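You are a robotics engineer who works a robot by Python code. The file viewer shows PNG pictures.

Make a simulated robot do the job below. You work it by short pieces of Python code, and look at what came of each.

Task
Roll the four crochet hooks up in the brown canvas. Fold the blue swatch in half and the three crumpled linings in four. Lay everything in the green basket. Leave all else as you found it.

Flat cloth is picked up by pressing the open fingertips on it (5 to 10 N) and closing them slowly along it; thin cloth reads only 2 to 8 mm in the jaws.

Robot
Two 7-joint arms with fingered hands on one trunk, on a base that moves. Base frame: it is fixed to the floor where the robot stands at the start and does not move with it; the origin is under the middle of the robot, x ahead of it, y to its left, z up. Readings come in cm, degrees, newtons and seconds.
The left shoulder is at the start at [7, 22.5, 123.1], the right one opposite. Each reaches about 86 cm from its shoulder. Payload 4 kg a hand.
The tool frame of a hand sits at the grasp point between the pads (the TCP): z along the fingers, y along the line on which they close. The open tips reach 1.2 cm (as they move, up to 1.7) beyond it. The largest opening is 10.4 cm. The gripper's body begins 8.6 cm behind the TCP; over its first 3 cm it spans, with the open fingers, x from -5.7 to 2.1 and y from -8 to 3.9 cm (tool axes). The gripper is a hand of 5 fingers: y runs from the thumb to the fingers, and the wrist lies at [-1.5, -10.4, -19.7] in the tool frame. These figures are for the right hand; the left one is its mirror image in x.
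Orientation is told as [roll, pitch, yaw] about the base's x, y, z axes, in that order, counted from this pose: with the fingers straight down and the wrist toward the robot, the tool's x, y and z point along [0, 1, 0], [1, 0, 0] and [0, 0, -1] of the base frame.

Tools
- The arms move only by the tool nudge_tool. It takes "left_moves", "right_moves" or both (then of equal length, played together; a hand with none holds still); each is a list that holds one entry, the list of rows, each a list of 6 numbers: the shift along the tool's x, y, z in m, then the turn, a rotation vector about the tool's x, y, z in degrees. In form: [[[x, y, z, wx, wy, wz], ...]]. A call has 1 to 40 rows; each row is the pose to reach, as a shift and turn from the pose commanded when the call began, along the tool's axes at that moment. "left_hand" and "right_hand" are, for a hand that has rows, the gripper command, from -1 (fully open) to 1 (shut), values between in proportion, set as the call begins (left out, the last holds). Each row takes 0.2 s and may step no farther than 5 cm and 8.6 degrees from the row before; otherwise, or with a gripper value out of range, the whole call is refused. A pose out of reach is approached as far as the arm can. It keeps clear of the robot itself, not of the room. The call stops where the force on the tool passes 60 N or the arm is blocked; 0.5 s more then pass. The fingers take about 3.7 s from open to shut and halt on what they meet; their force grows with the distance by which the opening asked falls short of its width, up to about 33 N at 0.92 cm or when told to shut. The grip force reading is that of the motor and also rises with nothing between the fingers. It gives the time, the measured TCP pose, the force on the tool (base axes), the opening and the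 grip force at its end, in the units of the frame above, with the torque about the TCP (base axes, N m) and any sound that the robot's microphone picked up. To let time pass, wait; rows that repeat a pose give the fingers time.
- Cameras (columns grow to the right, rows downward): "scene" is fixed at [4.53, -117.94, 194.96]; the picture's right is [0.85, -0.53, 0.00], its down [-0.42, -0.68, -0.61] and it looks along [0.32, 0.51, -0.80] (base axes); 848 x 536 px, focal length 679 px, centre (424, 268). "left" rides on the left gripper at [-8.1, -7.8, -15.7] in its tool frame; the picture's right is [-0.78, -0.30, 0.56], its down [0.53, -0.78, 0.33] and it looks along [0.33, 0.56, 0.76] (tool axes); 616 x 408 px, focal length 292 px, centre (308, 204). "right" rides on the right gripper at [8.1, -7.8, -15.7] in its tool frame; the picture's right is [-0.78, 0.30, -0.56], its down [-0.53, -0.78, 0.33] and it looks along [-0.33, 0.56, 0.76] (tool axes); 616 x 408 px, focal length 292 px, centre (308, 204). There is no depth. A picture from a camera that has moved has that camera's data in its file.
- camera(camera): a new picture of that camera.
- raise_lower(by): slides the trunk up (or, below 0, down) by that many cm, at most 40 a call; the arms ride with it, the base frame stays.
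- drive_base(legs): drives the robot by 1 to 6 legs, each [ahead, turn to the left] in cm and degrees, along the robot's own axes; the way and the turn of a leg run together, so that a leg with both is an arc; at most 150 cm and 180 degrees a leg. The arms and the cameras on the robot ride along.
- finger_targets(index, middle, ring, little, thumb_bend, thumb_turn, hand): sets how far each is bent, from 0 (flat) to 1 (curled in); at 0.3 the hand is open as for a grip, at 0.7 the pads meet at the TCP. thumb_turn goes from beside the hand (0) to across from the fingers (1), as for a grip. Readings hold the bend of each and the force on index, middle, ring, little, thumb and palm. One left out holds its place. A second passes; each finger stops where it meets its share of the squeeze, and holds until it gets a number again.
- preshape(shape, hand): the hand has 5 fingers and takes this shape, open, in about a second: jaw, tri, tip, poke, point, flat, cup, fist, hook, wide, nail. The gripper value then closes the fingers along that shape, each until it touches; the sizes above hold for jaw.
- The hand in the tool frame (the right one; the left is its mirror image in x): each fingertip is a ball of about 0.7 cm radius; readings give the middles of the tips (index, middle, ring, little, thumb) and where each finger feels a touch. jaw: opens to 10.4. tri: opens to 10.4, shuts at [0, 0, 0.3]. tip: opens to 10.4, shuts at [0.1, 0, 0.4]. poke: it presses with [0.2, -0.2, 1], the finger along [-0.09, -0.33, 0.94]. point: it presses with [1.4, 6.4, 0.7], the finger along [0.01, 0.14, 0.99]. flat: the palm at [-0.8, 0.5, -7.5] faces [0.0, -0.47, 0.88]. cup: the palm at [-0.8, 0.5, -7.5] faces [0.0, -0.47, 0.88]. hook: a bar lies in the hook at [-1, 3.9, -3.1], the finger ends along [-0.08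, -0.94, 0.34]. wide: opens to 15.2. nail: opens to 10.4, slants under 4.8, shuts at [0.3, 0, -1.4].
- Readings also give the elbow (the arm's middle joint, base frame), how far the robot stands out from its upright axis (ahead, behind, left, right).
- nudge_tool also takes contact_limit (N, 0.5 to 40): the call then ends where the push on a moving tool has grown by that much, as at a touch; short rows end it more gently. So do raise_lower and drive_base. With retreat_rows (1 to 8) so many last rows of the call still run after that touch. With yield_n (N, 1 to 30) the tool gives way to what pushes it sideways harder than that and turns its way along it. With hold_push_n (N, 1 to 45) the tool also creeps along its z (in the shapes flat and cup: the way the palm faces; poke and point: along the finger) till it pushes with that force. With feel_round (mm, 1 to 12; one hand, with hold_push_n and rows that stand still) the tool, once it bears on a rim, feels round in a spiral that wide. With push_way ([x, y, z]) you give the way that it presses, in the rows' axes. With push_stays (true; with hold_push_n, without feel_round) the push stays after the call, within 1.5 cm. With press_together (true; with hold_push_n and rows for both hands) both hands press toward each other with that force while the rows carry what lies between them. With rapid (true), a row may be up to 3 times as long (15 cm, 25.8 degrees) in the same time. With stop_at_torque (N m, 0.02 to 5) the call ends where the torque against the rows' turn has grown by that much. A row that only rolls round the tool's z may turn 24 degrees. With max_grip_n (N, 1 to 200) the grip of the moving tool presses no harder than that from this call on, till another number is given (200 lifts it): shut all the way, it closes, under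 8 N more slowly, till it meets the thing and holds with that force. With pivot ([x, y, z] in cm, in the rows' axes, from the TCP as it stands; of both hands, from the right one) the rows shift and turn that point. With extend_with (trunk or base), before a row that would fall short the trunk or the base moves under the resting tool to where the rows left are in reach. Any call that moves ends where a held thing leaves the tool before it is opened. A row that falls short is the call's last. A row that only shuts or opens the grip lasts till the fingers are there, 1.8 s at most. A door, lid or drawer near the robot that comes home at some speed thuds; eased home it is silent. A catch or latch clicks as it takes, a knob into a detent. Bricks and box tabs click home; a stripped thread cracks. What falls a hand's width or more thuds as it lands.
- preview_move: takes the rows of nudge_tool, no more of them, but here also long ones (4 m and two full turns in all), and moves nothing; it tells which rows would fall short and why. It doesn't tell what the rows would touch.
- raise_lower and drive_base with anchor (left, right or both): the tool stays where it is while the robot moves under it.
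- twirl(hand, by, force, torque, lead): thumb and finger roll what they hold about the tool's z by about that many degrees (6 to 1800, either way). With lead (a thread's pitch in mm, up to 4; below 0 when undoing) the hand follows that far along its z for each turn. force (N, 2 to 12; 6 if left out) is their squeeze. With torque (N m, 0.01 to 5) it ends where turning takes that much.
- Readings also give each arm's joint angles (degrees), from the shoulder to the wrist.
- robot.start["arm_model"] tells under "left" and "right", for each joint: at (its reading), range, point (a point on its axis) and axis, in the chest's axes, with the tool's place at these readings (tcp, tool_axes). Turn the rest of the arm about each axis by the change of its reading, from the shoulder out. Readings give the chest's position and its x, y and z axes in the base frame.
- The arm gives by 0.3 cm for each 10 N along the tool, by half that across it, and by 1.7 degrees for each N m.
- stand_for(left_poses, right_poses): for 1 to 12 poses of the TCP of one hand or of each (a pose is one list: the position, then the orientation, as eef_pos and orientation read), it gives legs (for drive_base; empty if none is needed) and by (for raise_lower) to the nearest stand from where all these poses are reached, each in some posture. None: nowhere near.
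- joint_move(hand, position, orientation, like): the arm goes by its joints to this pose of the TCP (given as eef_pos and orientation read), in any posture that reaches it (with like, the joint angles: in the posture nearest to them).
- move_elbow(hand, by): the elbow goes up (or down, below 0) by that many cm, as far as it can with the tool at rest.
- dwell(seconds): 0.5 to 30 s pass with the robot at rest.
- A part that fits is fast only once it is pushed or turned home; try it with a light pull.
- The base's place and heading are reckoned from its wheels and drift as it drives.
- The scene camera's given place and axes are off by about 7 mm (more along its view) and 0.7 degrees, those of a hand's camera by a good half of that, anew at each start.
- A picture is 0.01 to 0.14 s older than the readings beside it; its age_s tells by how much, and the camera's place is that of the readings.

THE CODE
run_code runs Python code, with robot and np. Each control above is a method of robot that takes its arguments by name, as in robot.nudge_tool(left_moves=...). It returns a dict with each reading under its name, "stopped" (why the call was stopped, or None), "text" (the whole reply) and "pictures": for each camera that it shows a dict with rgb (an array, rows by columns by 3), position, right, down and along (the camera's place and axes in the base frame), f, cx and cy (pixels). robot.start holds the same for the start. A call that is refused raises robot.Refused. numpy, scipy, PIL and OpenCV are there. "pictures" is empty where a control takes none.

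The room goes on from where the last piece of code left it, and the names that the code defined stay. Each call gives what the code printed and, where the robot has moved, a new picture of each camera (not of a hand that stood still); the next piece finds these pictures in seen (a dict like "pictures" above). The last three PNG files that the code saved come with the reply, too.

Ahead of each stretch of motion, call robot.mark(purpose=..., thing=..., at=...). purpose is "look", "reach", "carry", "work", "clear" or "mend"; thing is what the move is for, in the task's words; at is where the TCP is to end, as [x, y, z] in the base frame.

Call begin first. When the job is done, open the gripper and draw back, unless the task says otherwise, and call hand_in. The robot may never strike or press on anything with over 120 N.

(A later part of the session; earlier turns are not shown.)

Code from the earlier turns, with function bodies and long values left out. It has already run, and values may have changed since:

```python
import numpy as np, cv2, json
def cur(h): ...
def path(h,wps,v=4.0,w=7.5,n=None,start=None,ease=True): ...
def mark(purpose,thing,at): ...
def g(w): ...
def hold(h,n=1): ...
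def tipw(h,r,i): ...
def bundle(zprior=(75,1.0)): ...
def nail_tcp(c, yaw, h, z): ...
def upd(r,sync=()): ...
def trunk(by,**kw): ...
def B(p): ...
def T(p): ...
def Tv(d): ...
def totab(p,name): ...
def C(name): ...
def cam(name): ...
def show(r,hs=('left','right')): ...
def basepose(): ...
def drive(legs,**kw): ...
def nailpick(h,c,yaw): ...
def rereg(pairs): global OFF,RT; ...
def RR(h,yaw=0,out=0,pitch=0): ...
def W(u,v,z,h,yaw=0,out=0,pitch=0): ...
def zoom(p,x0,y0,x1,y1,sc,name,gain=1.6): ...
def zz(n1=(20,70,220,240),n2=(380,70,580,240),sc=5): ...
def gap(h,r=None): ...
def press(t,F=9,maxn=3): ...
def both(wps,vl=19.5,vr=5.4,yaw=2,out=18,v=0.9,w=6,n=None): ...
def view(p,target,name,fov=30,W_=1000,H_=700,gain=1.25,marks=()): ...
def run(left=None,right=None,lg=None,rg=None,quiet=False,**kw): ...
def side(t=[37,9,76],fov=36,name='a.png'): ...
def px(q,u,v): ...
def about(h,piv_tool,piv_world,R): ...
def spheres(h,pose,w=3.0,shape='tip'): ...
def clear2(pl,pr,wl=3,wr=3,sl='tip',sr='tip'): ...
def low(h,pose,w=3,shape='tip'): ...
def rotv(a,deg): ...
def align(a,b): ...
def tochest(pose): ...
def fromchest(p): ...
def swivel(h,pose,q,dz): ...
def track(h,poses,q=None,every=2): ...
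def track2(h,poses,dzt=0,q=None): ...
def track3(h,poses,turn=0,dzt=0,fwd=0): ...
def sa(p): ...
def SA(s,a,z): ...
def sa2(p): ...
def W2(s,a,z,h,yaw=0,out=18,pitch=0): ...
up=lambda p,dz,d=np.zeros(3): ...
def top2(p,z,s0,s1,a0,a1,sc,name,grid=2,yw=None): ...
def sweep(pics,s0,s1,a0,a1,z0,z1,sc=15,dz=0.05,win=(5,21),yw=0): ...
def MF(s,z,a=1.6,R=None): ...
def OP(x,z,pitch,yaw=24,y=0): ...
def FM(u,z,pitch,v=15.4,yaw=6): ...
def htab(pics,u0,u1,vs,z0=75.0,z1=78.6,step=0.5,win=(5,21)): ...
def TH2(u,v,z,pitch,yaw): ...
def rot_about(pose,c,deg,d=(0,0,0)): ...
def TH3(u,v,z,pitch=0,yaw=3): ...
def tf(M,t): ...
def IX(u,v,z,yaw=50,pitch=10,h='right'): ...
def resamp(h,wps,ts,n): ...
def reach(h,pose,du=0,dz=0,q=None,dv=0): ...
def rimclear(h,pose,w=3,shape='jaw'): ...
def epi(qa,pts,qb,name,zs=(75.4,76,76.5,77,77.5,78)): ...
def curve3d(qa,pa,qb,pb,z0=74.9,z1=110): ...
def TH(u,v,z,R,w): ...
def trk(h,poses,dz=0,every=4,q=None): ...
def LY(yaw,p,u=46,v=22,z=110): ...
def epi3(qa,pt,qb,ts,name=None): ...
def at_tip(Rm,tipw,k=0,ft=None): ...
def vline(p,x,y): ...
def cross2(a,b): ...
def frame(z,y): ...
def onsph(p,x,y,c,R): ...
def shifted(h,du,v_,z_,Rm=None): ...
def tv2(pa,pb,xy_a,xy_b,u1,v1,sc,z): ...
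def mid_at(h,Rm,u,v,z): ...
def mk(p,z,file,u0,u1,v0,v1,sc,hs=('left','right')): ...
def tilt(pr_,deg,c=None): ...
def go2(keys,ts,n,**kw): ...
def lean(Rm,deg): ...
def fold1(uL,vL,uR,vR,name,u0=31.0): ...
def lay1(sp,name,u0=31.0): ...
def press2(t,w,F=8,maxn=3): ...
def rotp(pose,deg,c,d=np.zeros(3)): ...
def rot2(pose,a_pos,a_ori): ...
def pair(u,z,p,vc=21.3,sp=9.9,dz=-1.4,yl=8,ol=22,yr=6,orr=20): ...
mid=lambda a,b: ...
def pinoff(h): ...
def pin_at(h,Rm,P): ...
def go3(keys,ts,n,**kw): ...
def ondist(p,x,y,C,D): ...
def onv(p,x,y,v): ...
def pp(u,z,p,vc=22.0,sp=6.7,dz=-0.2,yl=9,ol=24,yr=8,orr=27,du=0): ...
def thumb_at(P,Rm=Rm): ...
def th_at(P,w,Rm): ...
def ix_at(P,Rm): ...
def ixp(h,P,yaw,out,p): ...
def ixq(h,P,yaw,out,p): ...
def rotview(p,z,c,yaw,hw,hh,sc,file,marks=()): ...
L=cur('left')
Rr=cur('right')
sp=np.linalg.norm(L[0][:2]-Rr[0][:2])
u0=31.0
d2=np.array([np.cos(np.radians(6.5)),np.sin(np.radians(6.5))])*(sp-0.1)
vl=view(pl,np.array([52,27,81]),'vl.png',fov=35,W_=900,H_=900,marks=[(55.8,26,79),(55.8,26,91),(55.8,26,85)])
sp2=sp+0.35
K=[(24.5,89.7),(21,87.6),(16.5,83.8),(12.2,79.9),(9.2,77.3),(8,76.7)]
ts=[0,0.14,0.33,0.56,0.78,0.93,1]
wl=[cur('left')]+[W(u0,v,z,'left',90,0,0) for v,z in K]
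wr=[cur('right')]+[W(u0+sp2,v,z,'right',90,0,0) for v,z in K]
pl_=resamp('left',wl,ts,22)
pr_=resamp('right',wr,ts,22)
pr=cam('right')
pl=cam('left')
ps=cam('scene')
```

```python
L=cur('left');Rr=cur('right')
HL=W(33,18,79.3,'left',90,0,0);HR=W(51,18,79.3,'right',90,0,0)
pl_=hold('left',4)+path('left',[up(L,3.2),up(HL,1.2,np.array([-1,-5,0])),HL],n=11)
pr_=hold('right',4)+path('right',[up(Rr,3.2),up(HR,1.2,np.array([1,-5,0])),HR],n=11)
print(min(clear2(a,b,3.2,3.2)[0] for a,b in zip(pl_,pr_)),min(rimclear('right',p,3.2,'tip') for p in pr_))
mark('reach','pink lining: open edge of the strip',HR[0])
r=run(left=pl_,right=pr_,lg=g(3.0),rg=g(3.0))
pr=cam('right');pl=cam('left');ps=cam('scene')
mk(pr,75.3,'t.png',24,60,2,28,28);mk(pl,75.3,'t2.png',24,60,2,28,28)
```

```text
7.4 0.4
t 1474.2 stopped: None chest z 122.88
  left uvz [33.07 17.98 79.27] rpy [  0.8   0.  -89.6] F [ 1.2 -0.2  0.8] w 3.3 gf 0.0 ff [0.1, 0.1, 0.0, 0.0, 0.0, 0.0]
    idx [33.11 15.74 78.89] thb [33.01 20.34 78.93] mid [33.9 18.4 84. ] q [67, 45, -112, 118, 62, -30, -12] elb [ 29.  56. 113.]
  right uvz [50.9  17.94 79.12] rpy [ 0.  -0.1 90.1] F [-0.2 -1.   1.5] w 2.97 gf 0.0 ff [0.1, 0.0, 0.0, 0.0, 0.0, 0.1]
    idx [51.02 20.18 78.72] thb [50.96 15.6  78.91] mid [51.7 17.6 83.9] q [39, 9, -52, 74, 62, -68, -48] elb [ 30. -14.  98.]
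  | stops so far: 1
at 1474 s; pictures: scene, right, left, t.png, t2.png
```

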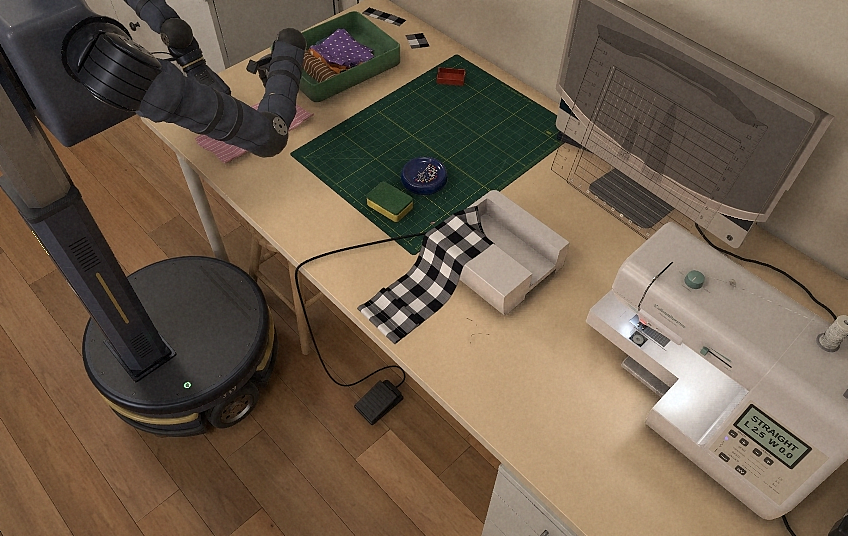

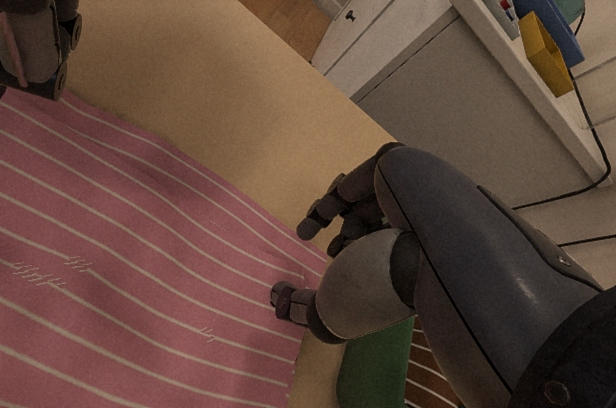

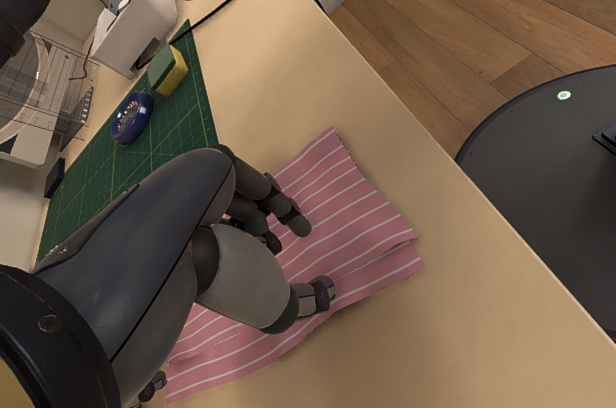

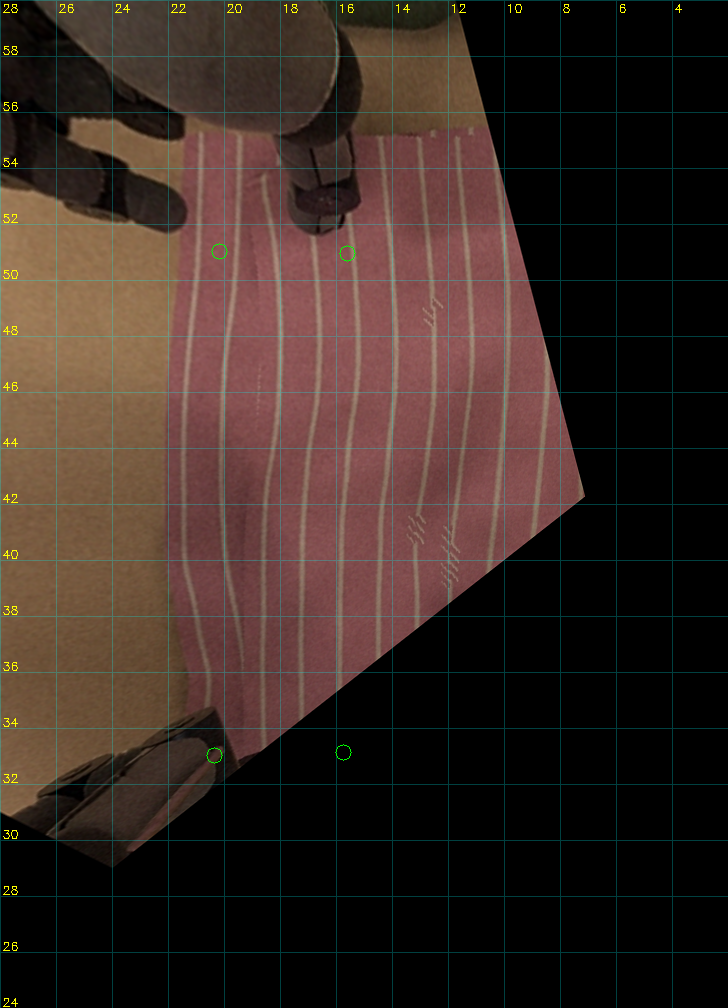

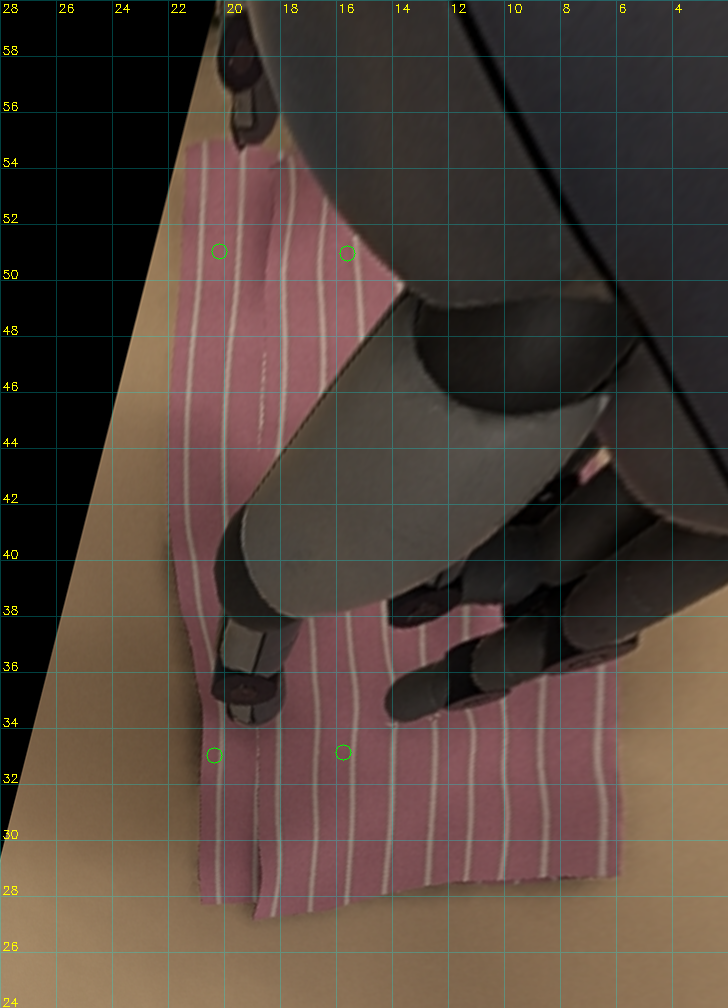

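```python
PL=W(32.5,17.7,76.3,'left',90,0,0);PR=W(51.5,18.35,76.3,'right',90,0,0)
mark('work','pink lining: even up the first fold',PR[0])
r=run(left=path('left',[up(PL,0.5)],n=4),right=path('right',[up(PR,0.5)],n=4),quiet=True)
r=press2({'left':PL,'right':PR},{'left':3.0,'right':3.0},7)
L=cur('left');Rr=cur('right')
r=run(left=[up(L,0,np.array([0,0.5*min(k,4)/4,0])) for k in range(1,8)],right=[up(Rr,0,np.array([0,0.8*min(k,6)/6,0])) for k in range(1,8)],lg=g(2.0),rg=g(1.4),hold_push_n=6,max_grip_n=7.9)
pr=cam('right');pl=cam('left');ps=cam('scene')
mk(pr,75.3,'t.png',24,60,2,28,28);mk(pl,75.3,'t2.png',24,60,2,28,28)
```

```text
t 1476.6 stopped: None chest z 122.88
  left uvz [32.62 17.57 76.02] rpy [  0.9  -0.2 -89.7] F [1.3 0.  5.1] w 2.46 gf 3.6 ff [0.0, 0.0, 0.0, 0.1, 0.0, 0.0]
    idx [32.53 16.51 75.88] thb [32.49 18.52 76.07] mid [33.3 18.1 81.3] q [63, 43, -113, 114, 59, -27, -13] elb [ 29.  55. 111.]
  right uvz [51.52 18.34 76.34] rpy [-0.1 -0.2 90.1] F [-2.  -0.1  4.7] w 2.99 gf 0.0 ff [0.0, 0.0, 0.0, 0.0, 0.1, 0.0]
    idx [51.63 20.58 75.95] thb [51.57 16.   76.12] mid [52.3 18.  81.2] q [39, 6, -52, 67, 62, -64, -52] elb [ 30. -13.  98.]
  | stops so far: 1
t 1478.6 stopped: None chest z 122.89
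  left uvz [32.6  18.05 76.25] rpy [  1.   -0.2 -89.7] F [-0.7 -0.6  5.4] w 1.54 gf 1.2 ff [0.0, 0.0, 0.0, 0.0, 0.0, 0.0]
    idx [32.46 16.73 75.91] thb [32.61 19.45 75.98] mid [33.3 18.4 81.3] q [63, 43, -113, 114, 60, -27, -14] elb [ 29.  55. 111.]
  right uvz [51.52 19.11 76.21] rpy [-0.1 -0.2 90.1] F [-1.9 -2.2  7.1] w 1.06 gf 1.2 ff [0.0, 0.0, 0.1, 0.0, 0.0, 0.0]
    idx [51.27 19.8  75.94] thb [51.43 18.19 75.94] mid [52.3 18.7 81.9] q [39, 5, -53, 66, 62, -64, -52] elb [ 30. -12.  98.]
  | stops so far: 1
at 1479 s; pictures: scene, right, left, t.png, t2.png
```

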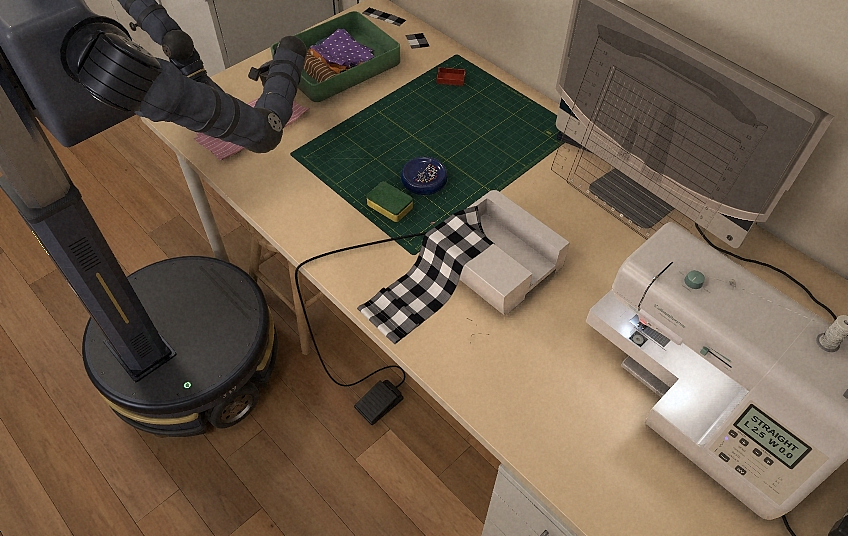

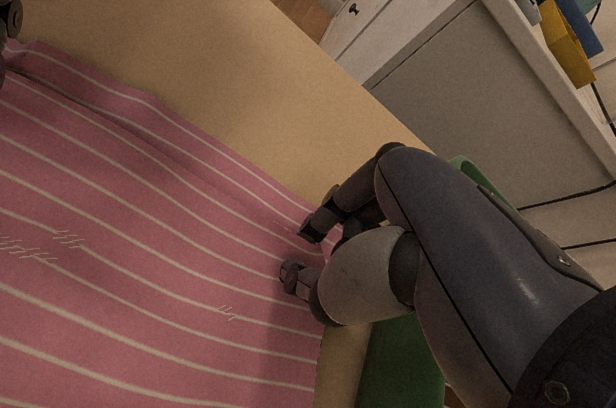

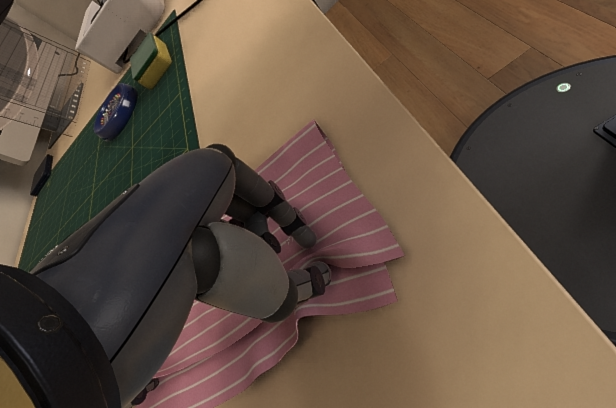

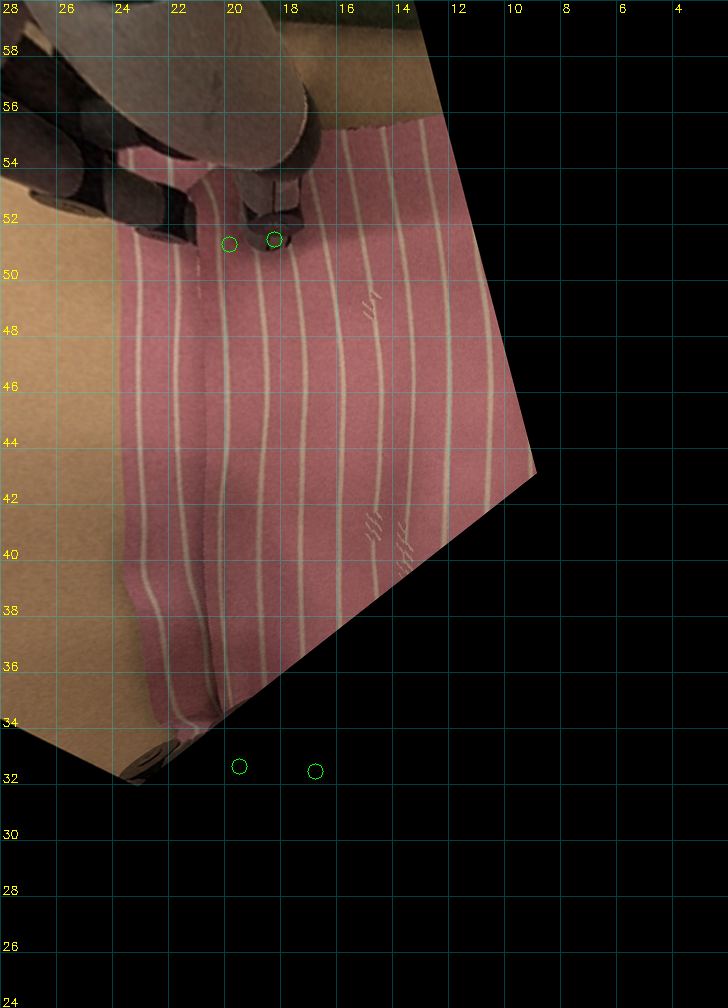

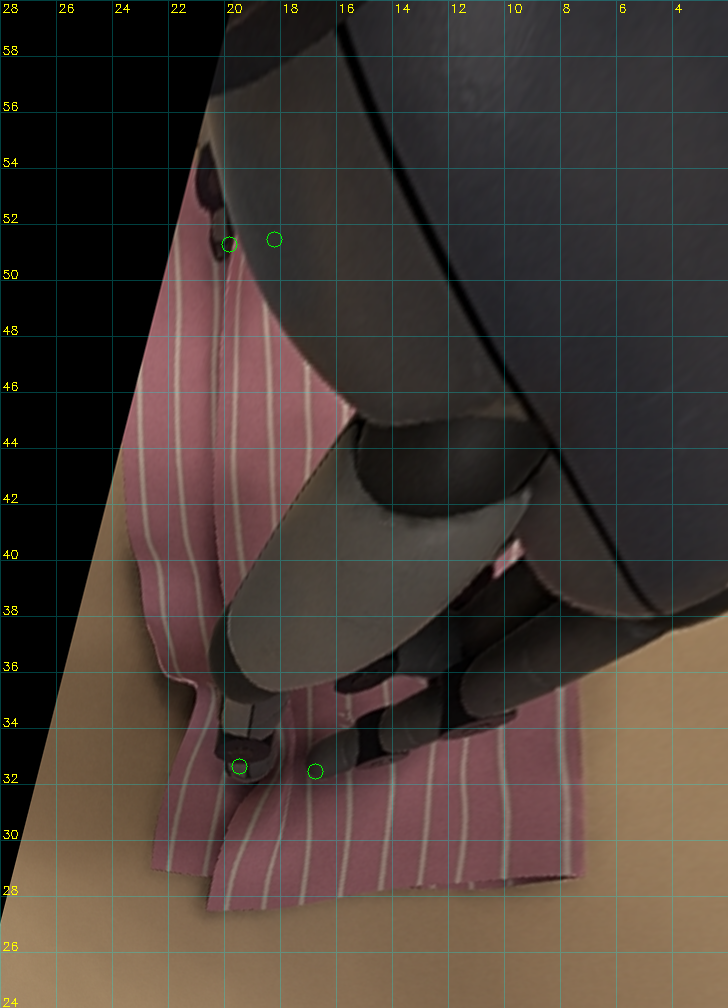

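```python
L=cur('left');Rr=cur('right')
HL=W(39.5,24.5,83.5,'left',10,15,0);HR=W(40.5,8,83.5,'right',10,15,0)
mark('reach','pink lining: middle of the strip for the second fold',(42,22.3,76.4))
pl_=path('left',[up(L,4),W(35,23,83,'left',55,8,0),HL],n=19);pr_=path('right',[up(Rr,4),W(48,11,83.5,'right',58,7,0),HR],n=19)
print(min(clear2(a,b,3,3)[0] for a,b in zip(pl_,pr_)))
r=run(left=pl_[:3],right=pr_[:3],quiet=True) if False else None
r=run(left=pl_,right=pr_,lg=g(3.6),rg=g(3.6),max_grip_n=15)
pr=cam('right');pl=cam('left');ps=cam('scene')
mk(pr,75.3,'t.png',24,60,2,28,28);mk(pl,75.3,'t2.png',24,60,2,28,28)
```

```text
5.7
t 1483.0 stopped: None chest z 122.92
  left uvz [39.53 24.45 83.5 ] rpy [-14.7  -0.7  -9.8] F [ 0.6 -0.4  0.5] w 3.54 gf 0.1 ff [0.1, 0.0, 0.1, 0.0, 0.0, 0.0]
    idx [42.01 23.95 83.13] thb [36.97 24.78 83.14] mid [39.4 26.6 87.8] q [38, 58, -79, 129, 16, -54, 78] elb [ 18.  61. 108.]
  right uvz [40.57  7.93 83.48] rpy [15.1  0.1  9.9] F [ 1.2 -0.8  0.6] w 3.72 gf 0.1 ff [0.1, 0.0, 0.1, 0.0, 0.0, 0.0]
    idx [43.03  8.45 83.13] thb [38.01  7.51 83.2 ] mid [40.7  5.8 87.8] q [0, 18, -36, 125, 6, -76, 40] elb [ 11. -21.  91.]
  | stops so far: 1
at 1483 s; pictures: scene, right, left, t.png, t2.png
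```

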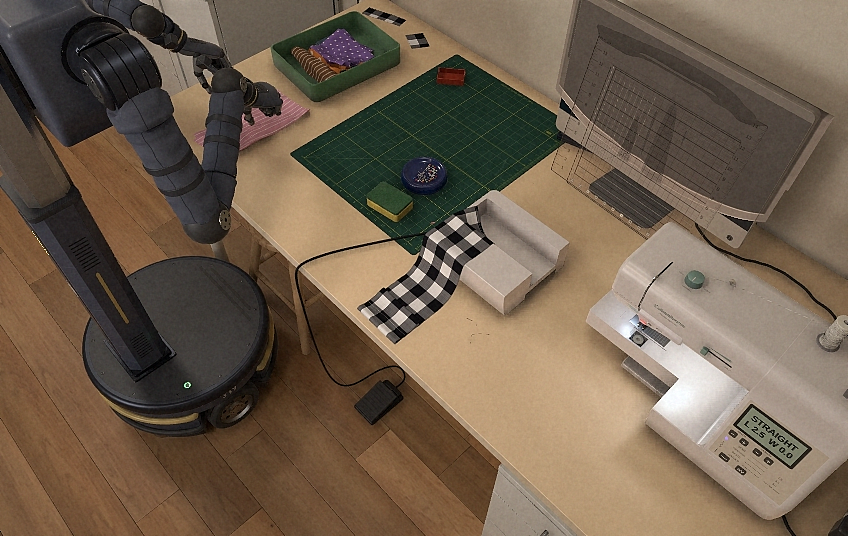

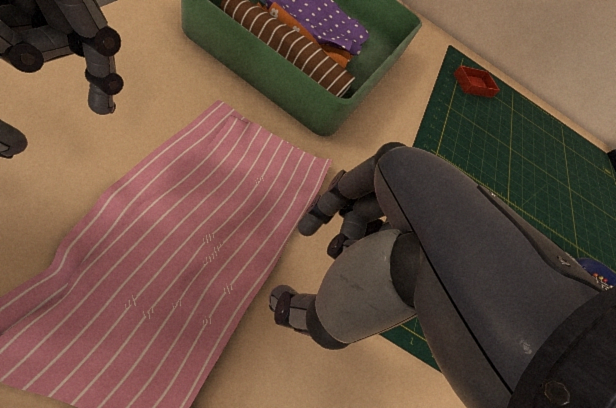

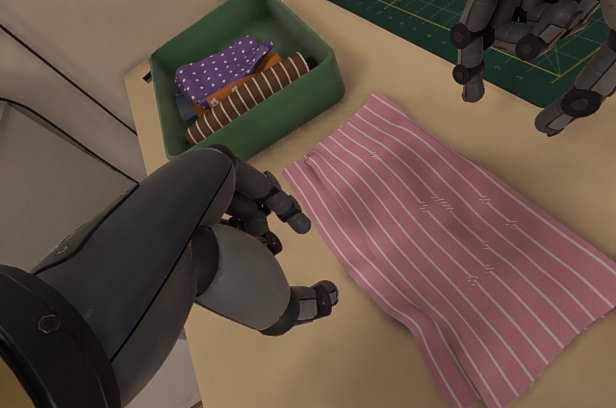

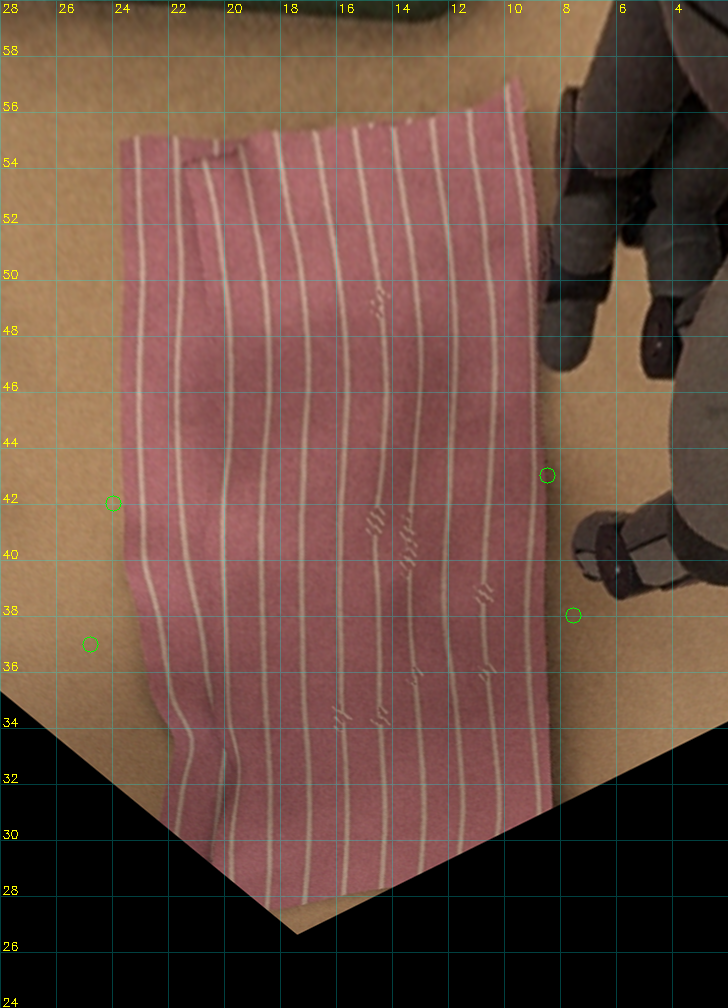

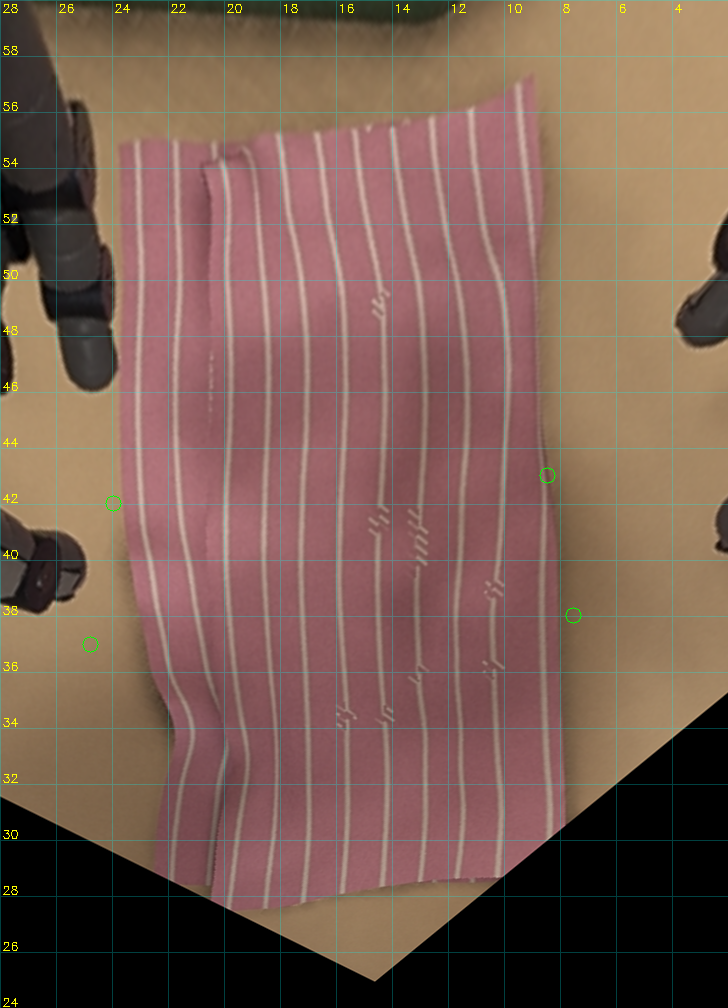

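```python
PL=mid_at('left',RR('left',-3.4,21,0),41.5,21.75,76.3);PR=mid_at('right',RR('right',3.4,21,0),42.2,10.3,76.4)
pl_=path('left',[up(PL,2.5),up(PL,0.9)],n=9);pr_=path('right',[up(PR,2.8),up(PR,1.0)],n=9)
print(min(clear2(a,b,3.8,3.8)[0] for a,b in zip(pl_,pr_)),clear2(PL,PR,3.8,3.8),low('left',PL,3.8),low('right',PR,3.8))
trk('left',pl_);trk('right',pr_)
r=run(left=pl_,right=pr_,lg=g(3.8),rg=g(3.8))
pr=cam('right');pl=cam('left')
mk(pr,75.3,'t.png',26,58,4,26,32);mk(pl,75.3,'t2.png',26,58,4,26,32)
```

```text
1.7 (1.7, [33.0, 19.0, 95.0]) 75.07 75.17
0 [ 38  58 -79 129  17 -54  78] err 0.0 elb(chest) [ 19.  49. -15.] wr [ 30.  21. -21.]
4 [ 33  51 -77 123   9 -55  88] err 0.0 elb(chest) [ 19.  47. -18.] wr [ 31.  19. -24.]
8 [ 29  48 -76 118   3 -53  94] err 0.0 elb(chest) [ 19.  46. -20.] wr [ 30.  18. -28.]
0 [  0  18 -36 125   5 -76  40] err 0.0 elb(chest) [  9. -31. -32.] wr [ 30. -12. -21.]
4 [ -1  14 -35 118   2 -68  43] err 0.0 elb(chest) [  8. -29. -32.] wr [ 31. -10. -24.]
8 [ -3  14 -35 113   1 -61  45] err 0.0 elb(chest) [  7. -29. -32.] wr [ 31. -10. -28.]
t 1485.2 stopped: None chest z 122.86
  left uvz [41.59 21.92 77.18] rpy [-20.8  -0.8   3.5] F [ 0.3 -0.6  1.5] w 3.72 gf 0.0 ff [0.0, 0.1, 0.1, 0.0, 0.0, 0.1]
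    idx [44.18 22.01 76.9 ] thb [38.97 21.63 76.87] mid [41.  24.4 81.2] q [28, 48, -76, 118, 1, -53, 95] elb [ 18.  57. 103.]
  right uvz [42.33 10.18 77.37] rpy [21.2  0.   3.4] F [ 0.4  0.4 -1.1] w 3.87 gf 0.1 ff [0.1, 0.1, 0.0, 0.0, 0.0, 0.1]
    idx [44.91 10.4  76.99] thb [39.68 10.09 77.12] mid [42.2  7.6 81.4] q [-3, 14, -35, 113, 2, -61, 44] elb [  9. -18.  91.]
  | stops so far: 1
at 1485 s; pictures: scene, right, left, t.png, t2.png
```

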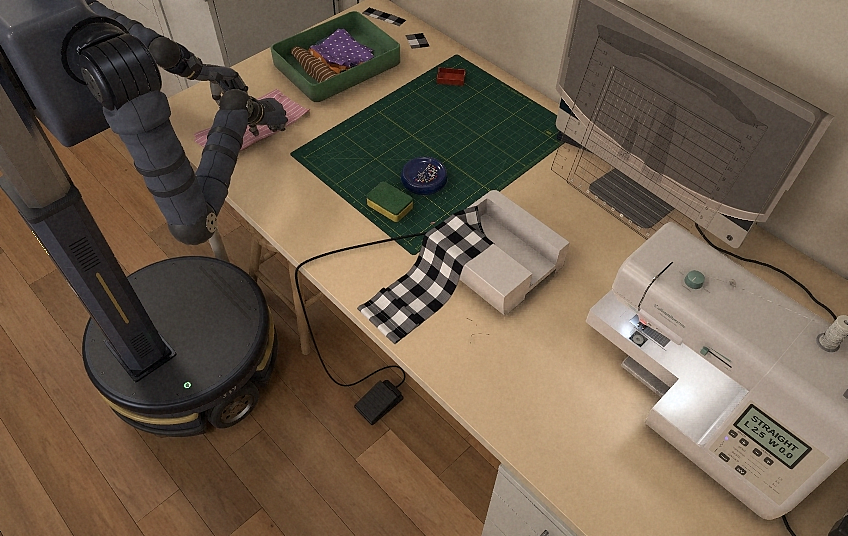

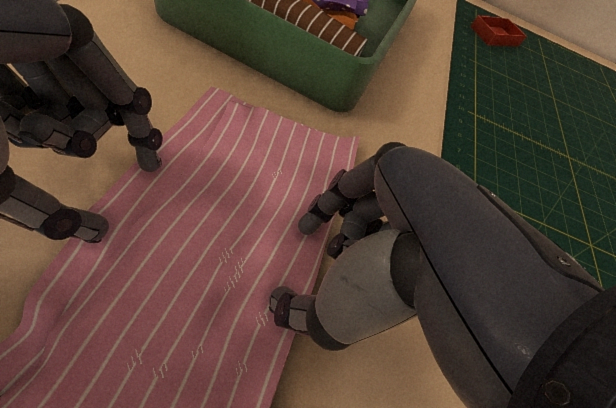

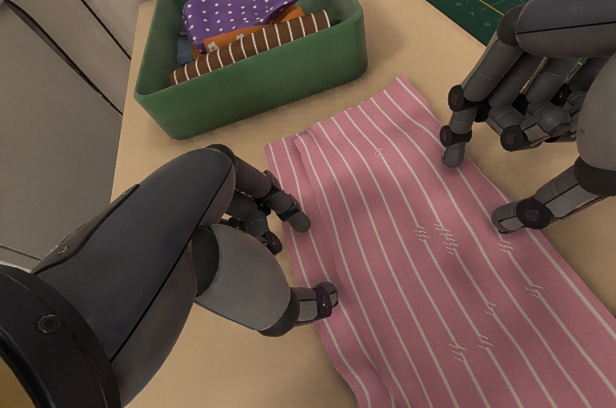

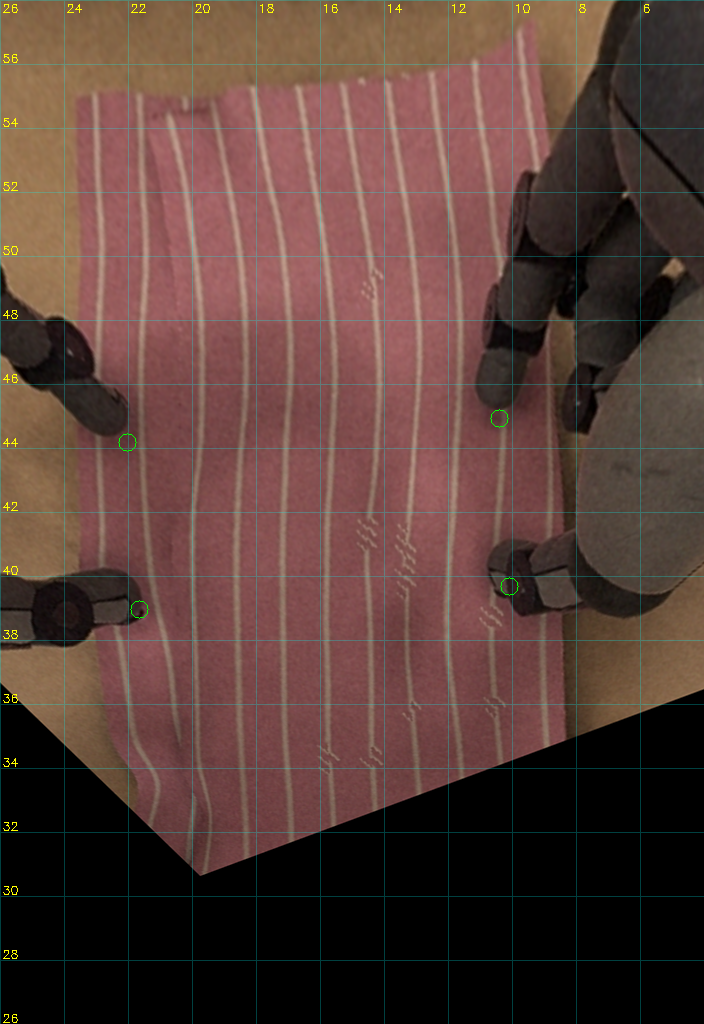

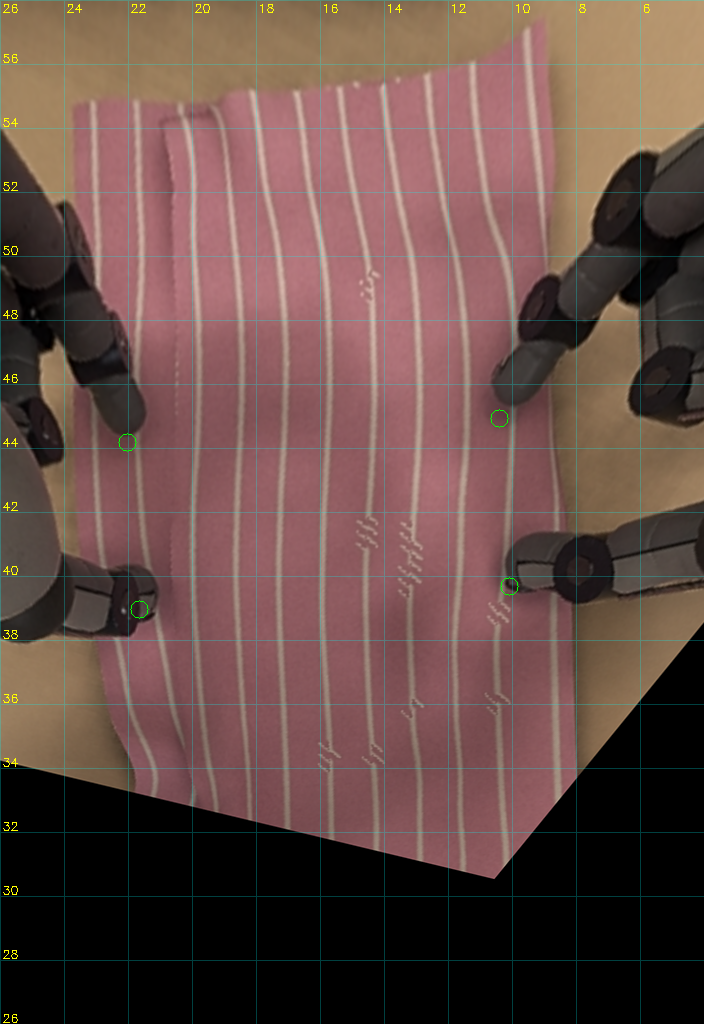

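```python
PL=up(PL,0.05,np.array([-0.05,-0.15,0]));PR=up(PR,0,np.array([-0.08,-0.1,0]))
mark('work','pink lining: second fold',PR[0])
r=press2({'left':PL,'right':PR},{'left':3.8,'right':3.8},8)
r=run(left=hold('left',14),right=hold('right',14),lg=1,rg=1,hold_push_n=7,max_grip_n=7.9)
pr=cam('right');pl=cam('left')
vr=view(pr,np.array([42,19,76]),'vr.png',fov=50,W_=1100,H_=800);vl=view(pl,np.array([42,13,76]),'vl.png',fov=50,W_=1100,H_=800)
```

```text
t 1487.3 stopped: None chest z 122.86
  left uvz [41.52 21.63 76.31] rpy [-20.8  -0.7   3.5] F [0.4 2.5 6.6] w 3.81 gf 0.1 ff [0.1, 0.0, 0.1, 0.0, 4.3, 0.0]
    idx [44.11 21.71 76.03] thb [38.9  21.34 76.01] mid [40.9 24.1 80.4] q [28, 47, -76, 116, 0, -52, 95] elb [ 18.  57. 102.]
  right uvz [42.31 10.28 76.31] rpy [21.4 -0.5  3.4] F [ 0.6 -3.8  8.2] w 3.5 gf 0.0 ff [0.0, 0.0, 0.0, 0.0, 2.5, 0.0]
    idx [44.74 10.6  75.88] thb [39.67 10.2  76.04] mid [42.1  7.7 80.3] q [-4, 13, -35, 111, 1, -58, 45] elb [  8. -18.  91.]
  | left_touch: [-, -, -, -, [0.69, -3.06, 1.09]] | right_touch: [-, -, -, -, [-0.49, -2.91, 1.16]] | stops so far: 1
t 1492.5 stopped: None chest z 122.86
  left uvz [41.44 21.55 76.31] rpy [-21.   -0.9   3.5] F [-0.7  0.9  5.1] w 0.0 gf 7.7 ff [0.0, 0.0, 0.0, 0.0, 0.0, 0.1]
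    idx [41.89 20.93 76.16] thb [40.83 21.22 75.96] mid [40.9 24.5 81.5] q [27, 47, -76, 116, 0, -52, 95] elb [ 18.  57. 102.]
  right uvz [42.16 10.34 76.32] rpy [21.5 -0.2  3.5] F [-2.6 -0.8  7.8] w 0.0 gf 7.8 ff [0.0, 0.0, 0.0, 0.0, 5.2, 0.1]
    idx [42.44 10.71 75.98] thb [40.99 10.57 76.05] mid [42.2  7.4 81.5] q [-4, 13, -35, 111, 1, -59, 44] elb [  8. -18.  91.]
  | right_touch: [-, -, -, -, [-0.4, -1.38, 1.23]] | stops so far: 1
at 1493 s; pictures: scene, right, left, vr.png, vl.png
```

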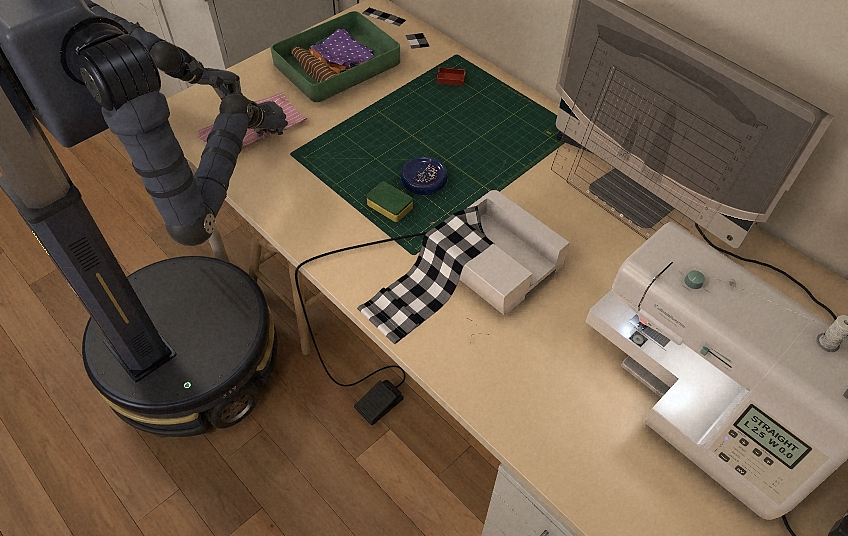

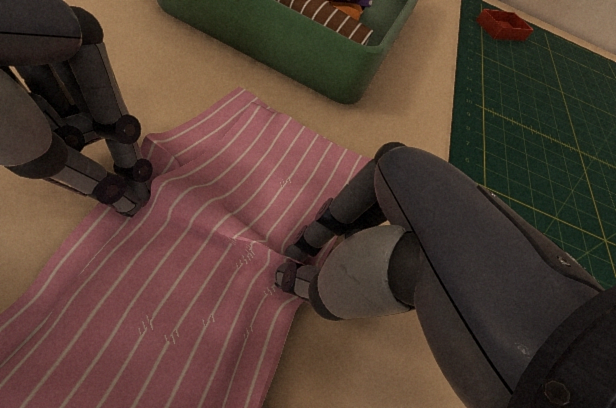

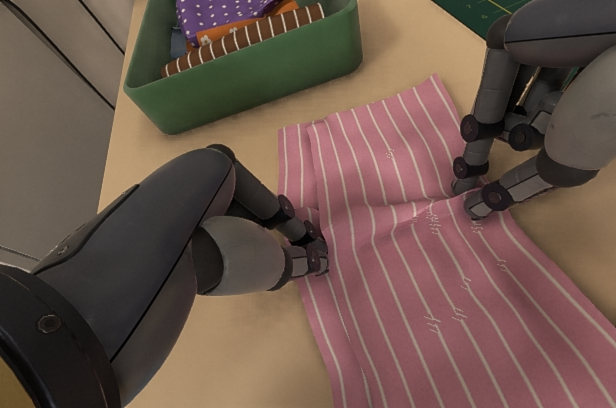

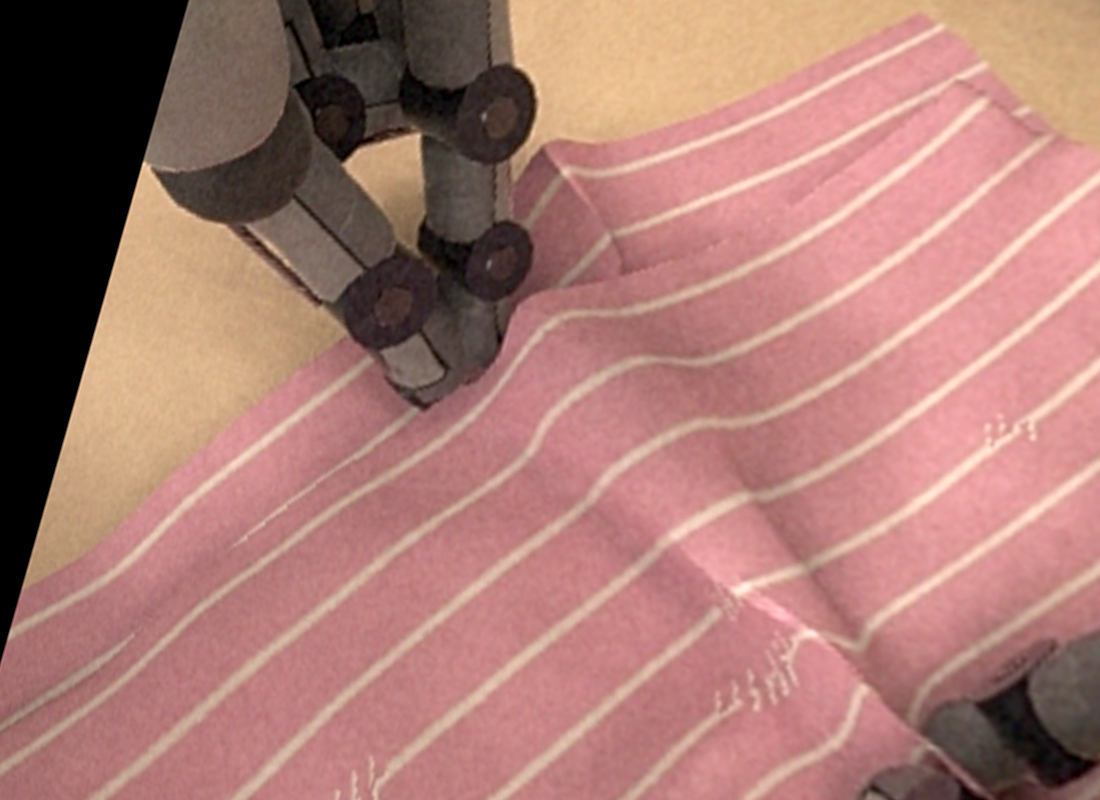

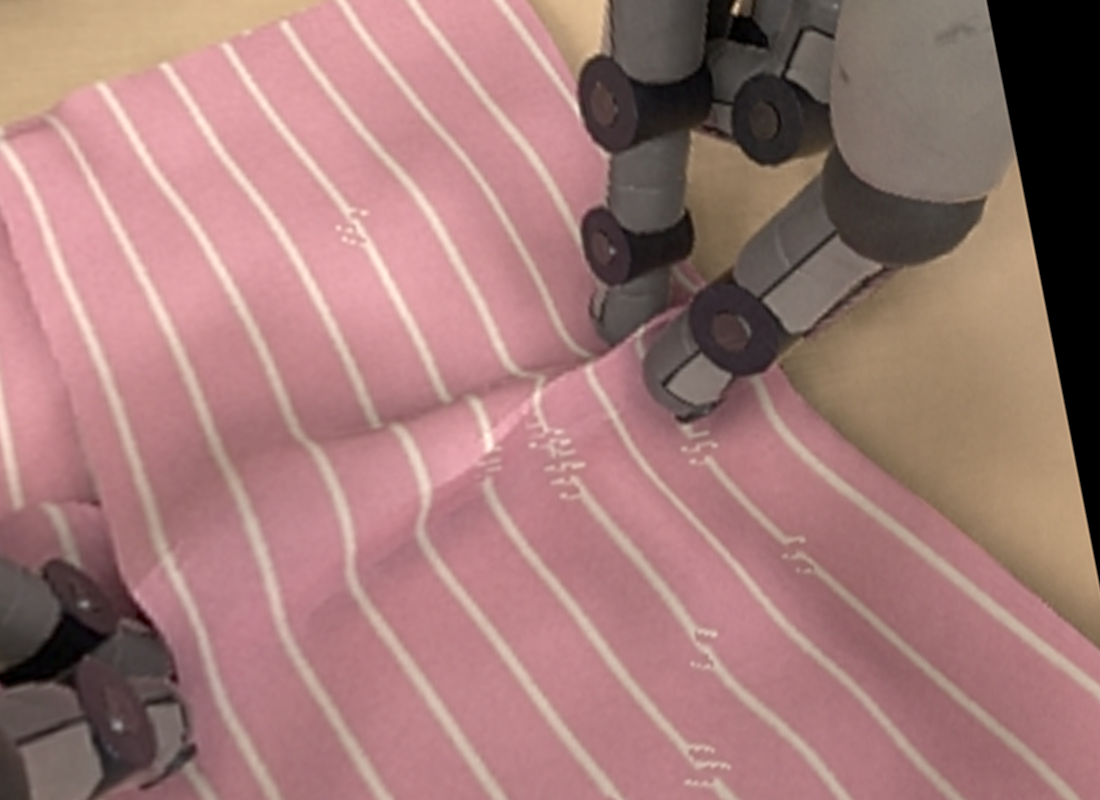

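```python
L=cur('left')
mark('mend','pink lining: missed pinch on the lower layer',L[0])
r=run(left=[up(L,0.8),up(L,1.8),up(L,2.6,np.array([0.4,0.3,0])),up(L,3.0,np.array([0.8,0.6,0])),up(L,3.0,np.array([1,0.7,0]))],lg=g(3.8),max_grip_n=15)
pr=cam('right');pl=cam('left')
vr=view(pr,np.array([42,19,76]),'vr.png',fov=50,W_=1100,H_=800)
mk(pr,75.3,'t.png',26,58,4,26,32);mk(pl,75.3,'t2.png',26,58,4,26,32)
```

```text
t 1494.7 stopped: None chest z 122.86
  left uvz [42.5  22.3  78.91] rpy [-20.8  -0.9   3.5] F [0.5 1.3 1.4] w 3.87 gf 0.0 ff [0.0, 0.0, 0.0, 0.0, 0.1, 0.0]
    idx [45.08 22.35 78.53] thb [39.83 22.02 78.5 ] mid [42.  24.8 83. ] q [30, 49, -75, 119, 5, -54, 92] elb [ 18.  57. 103.]
  | right_touch: [-, -, -, -, [-0.34, -1.45, 1.2]] | stops so far: 1
at 1495 s; pictures: scene, left, vr.png, t.png, t2.png
```

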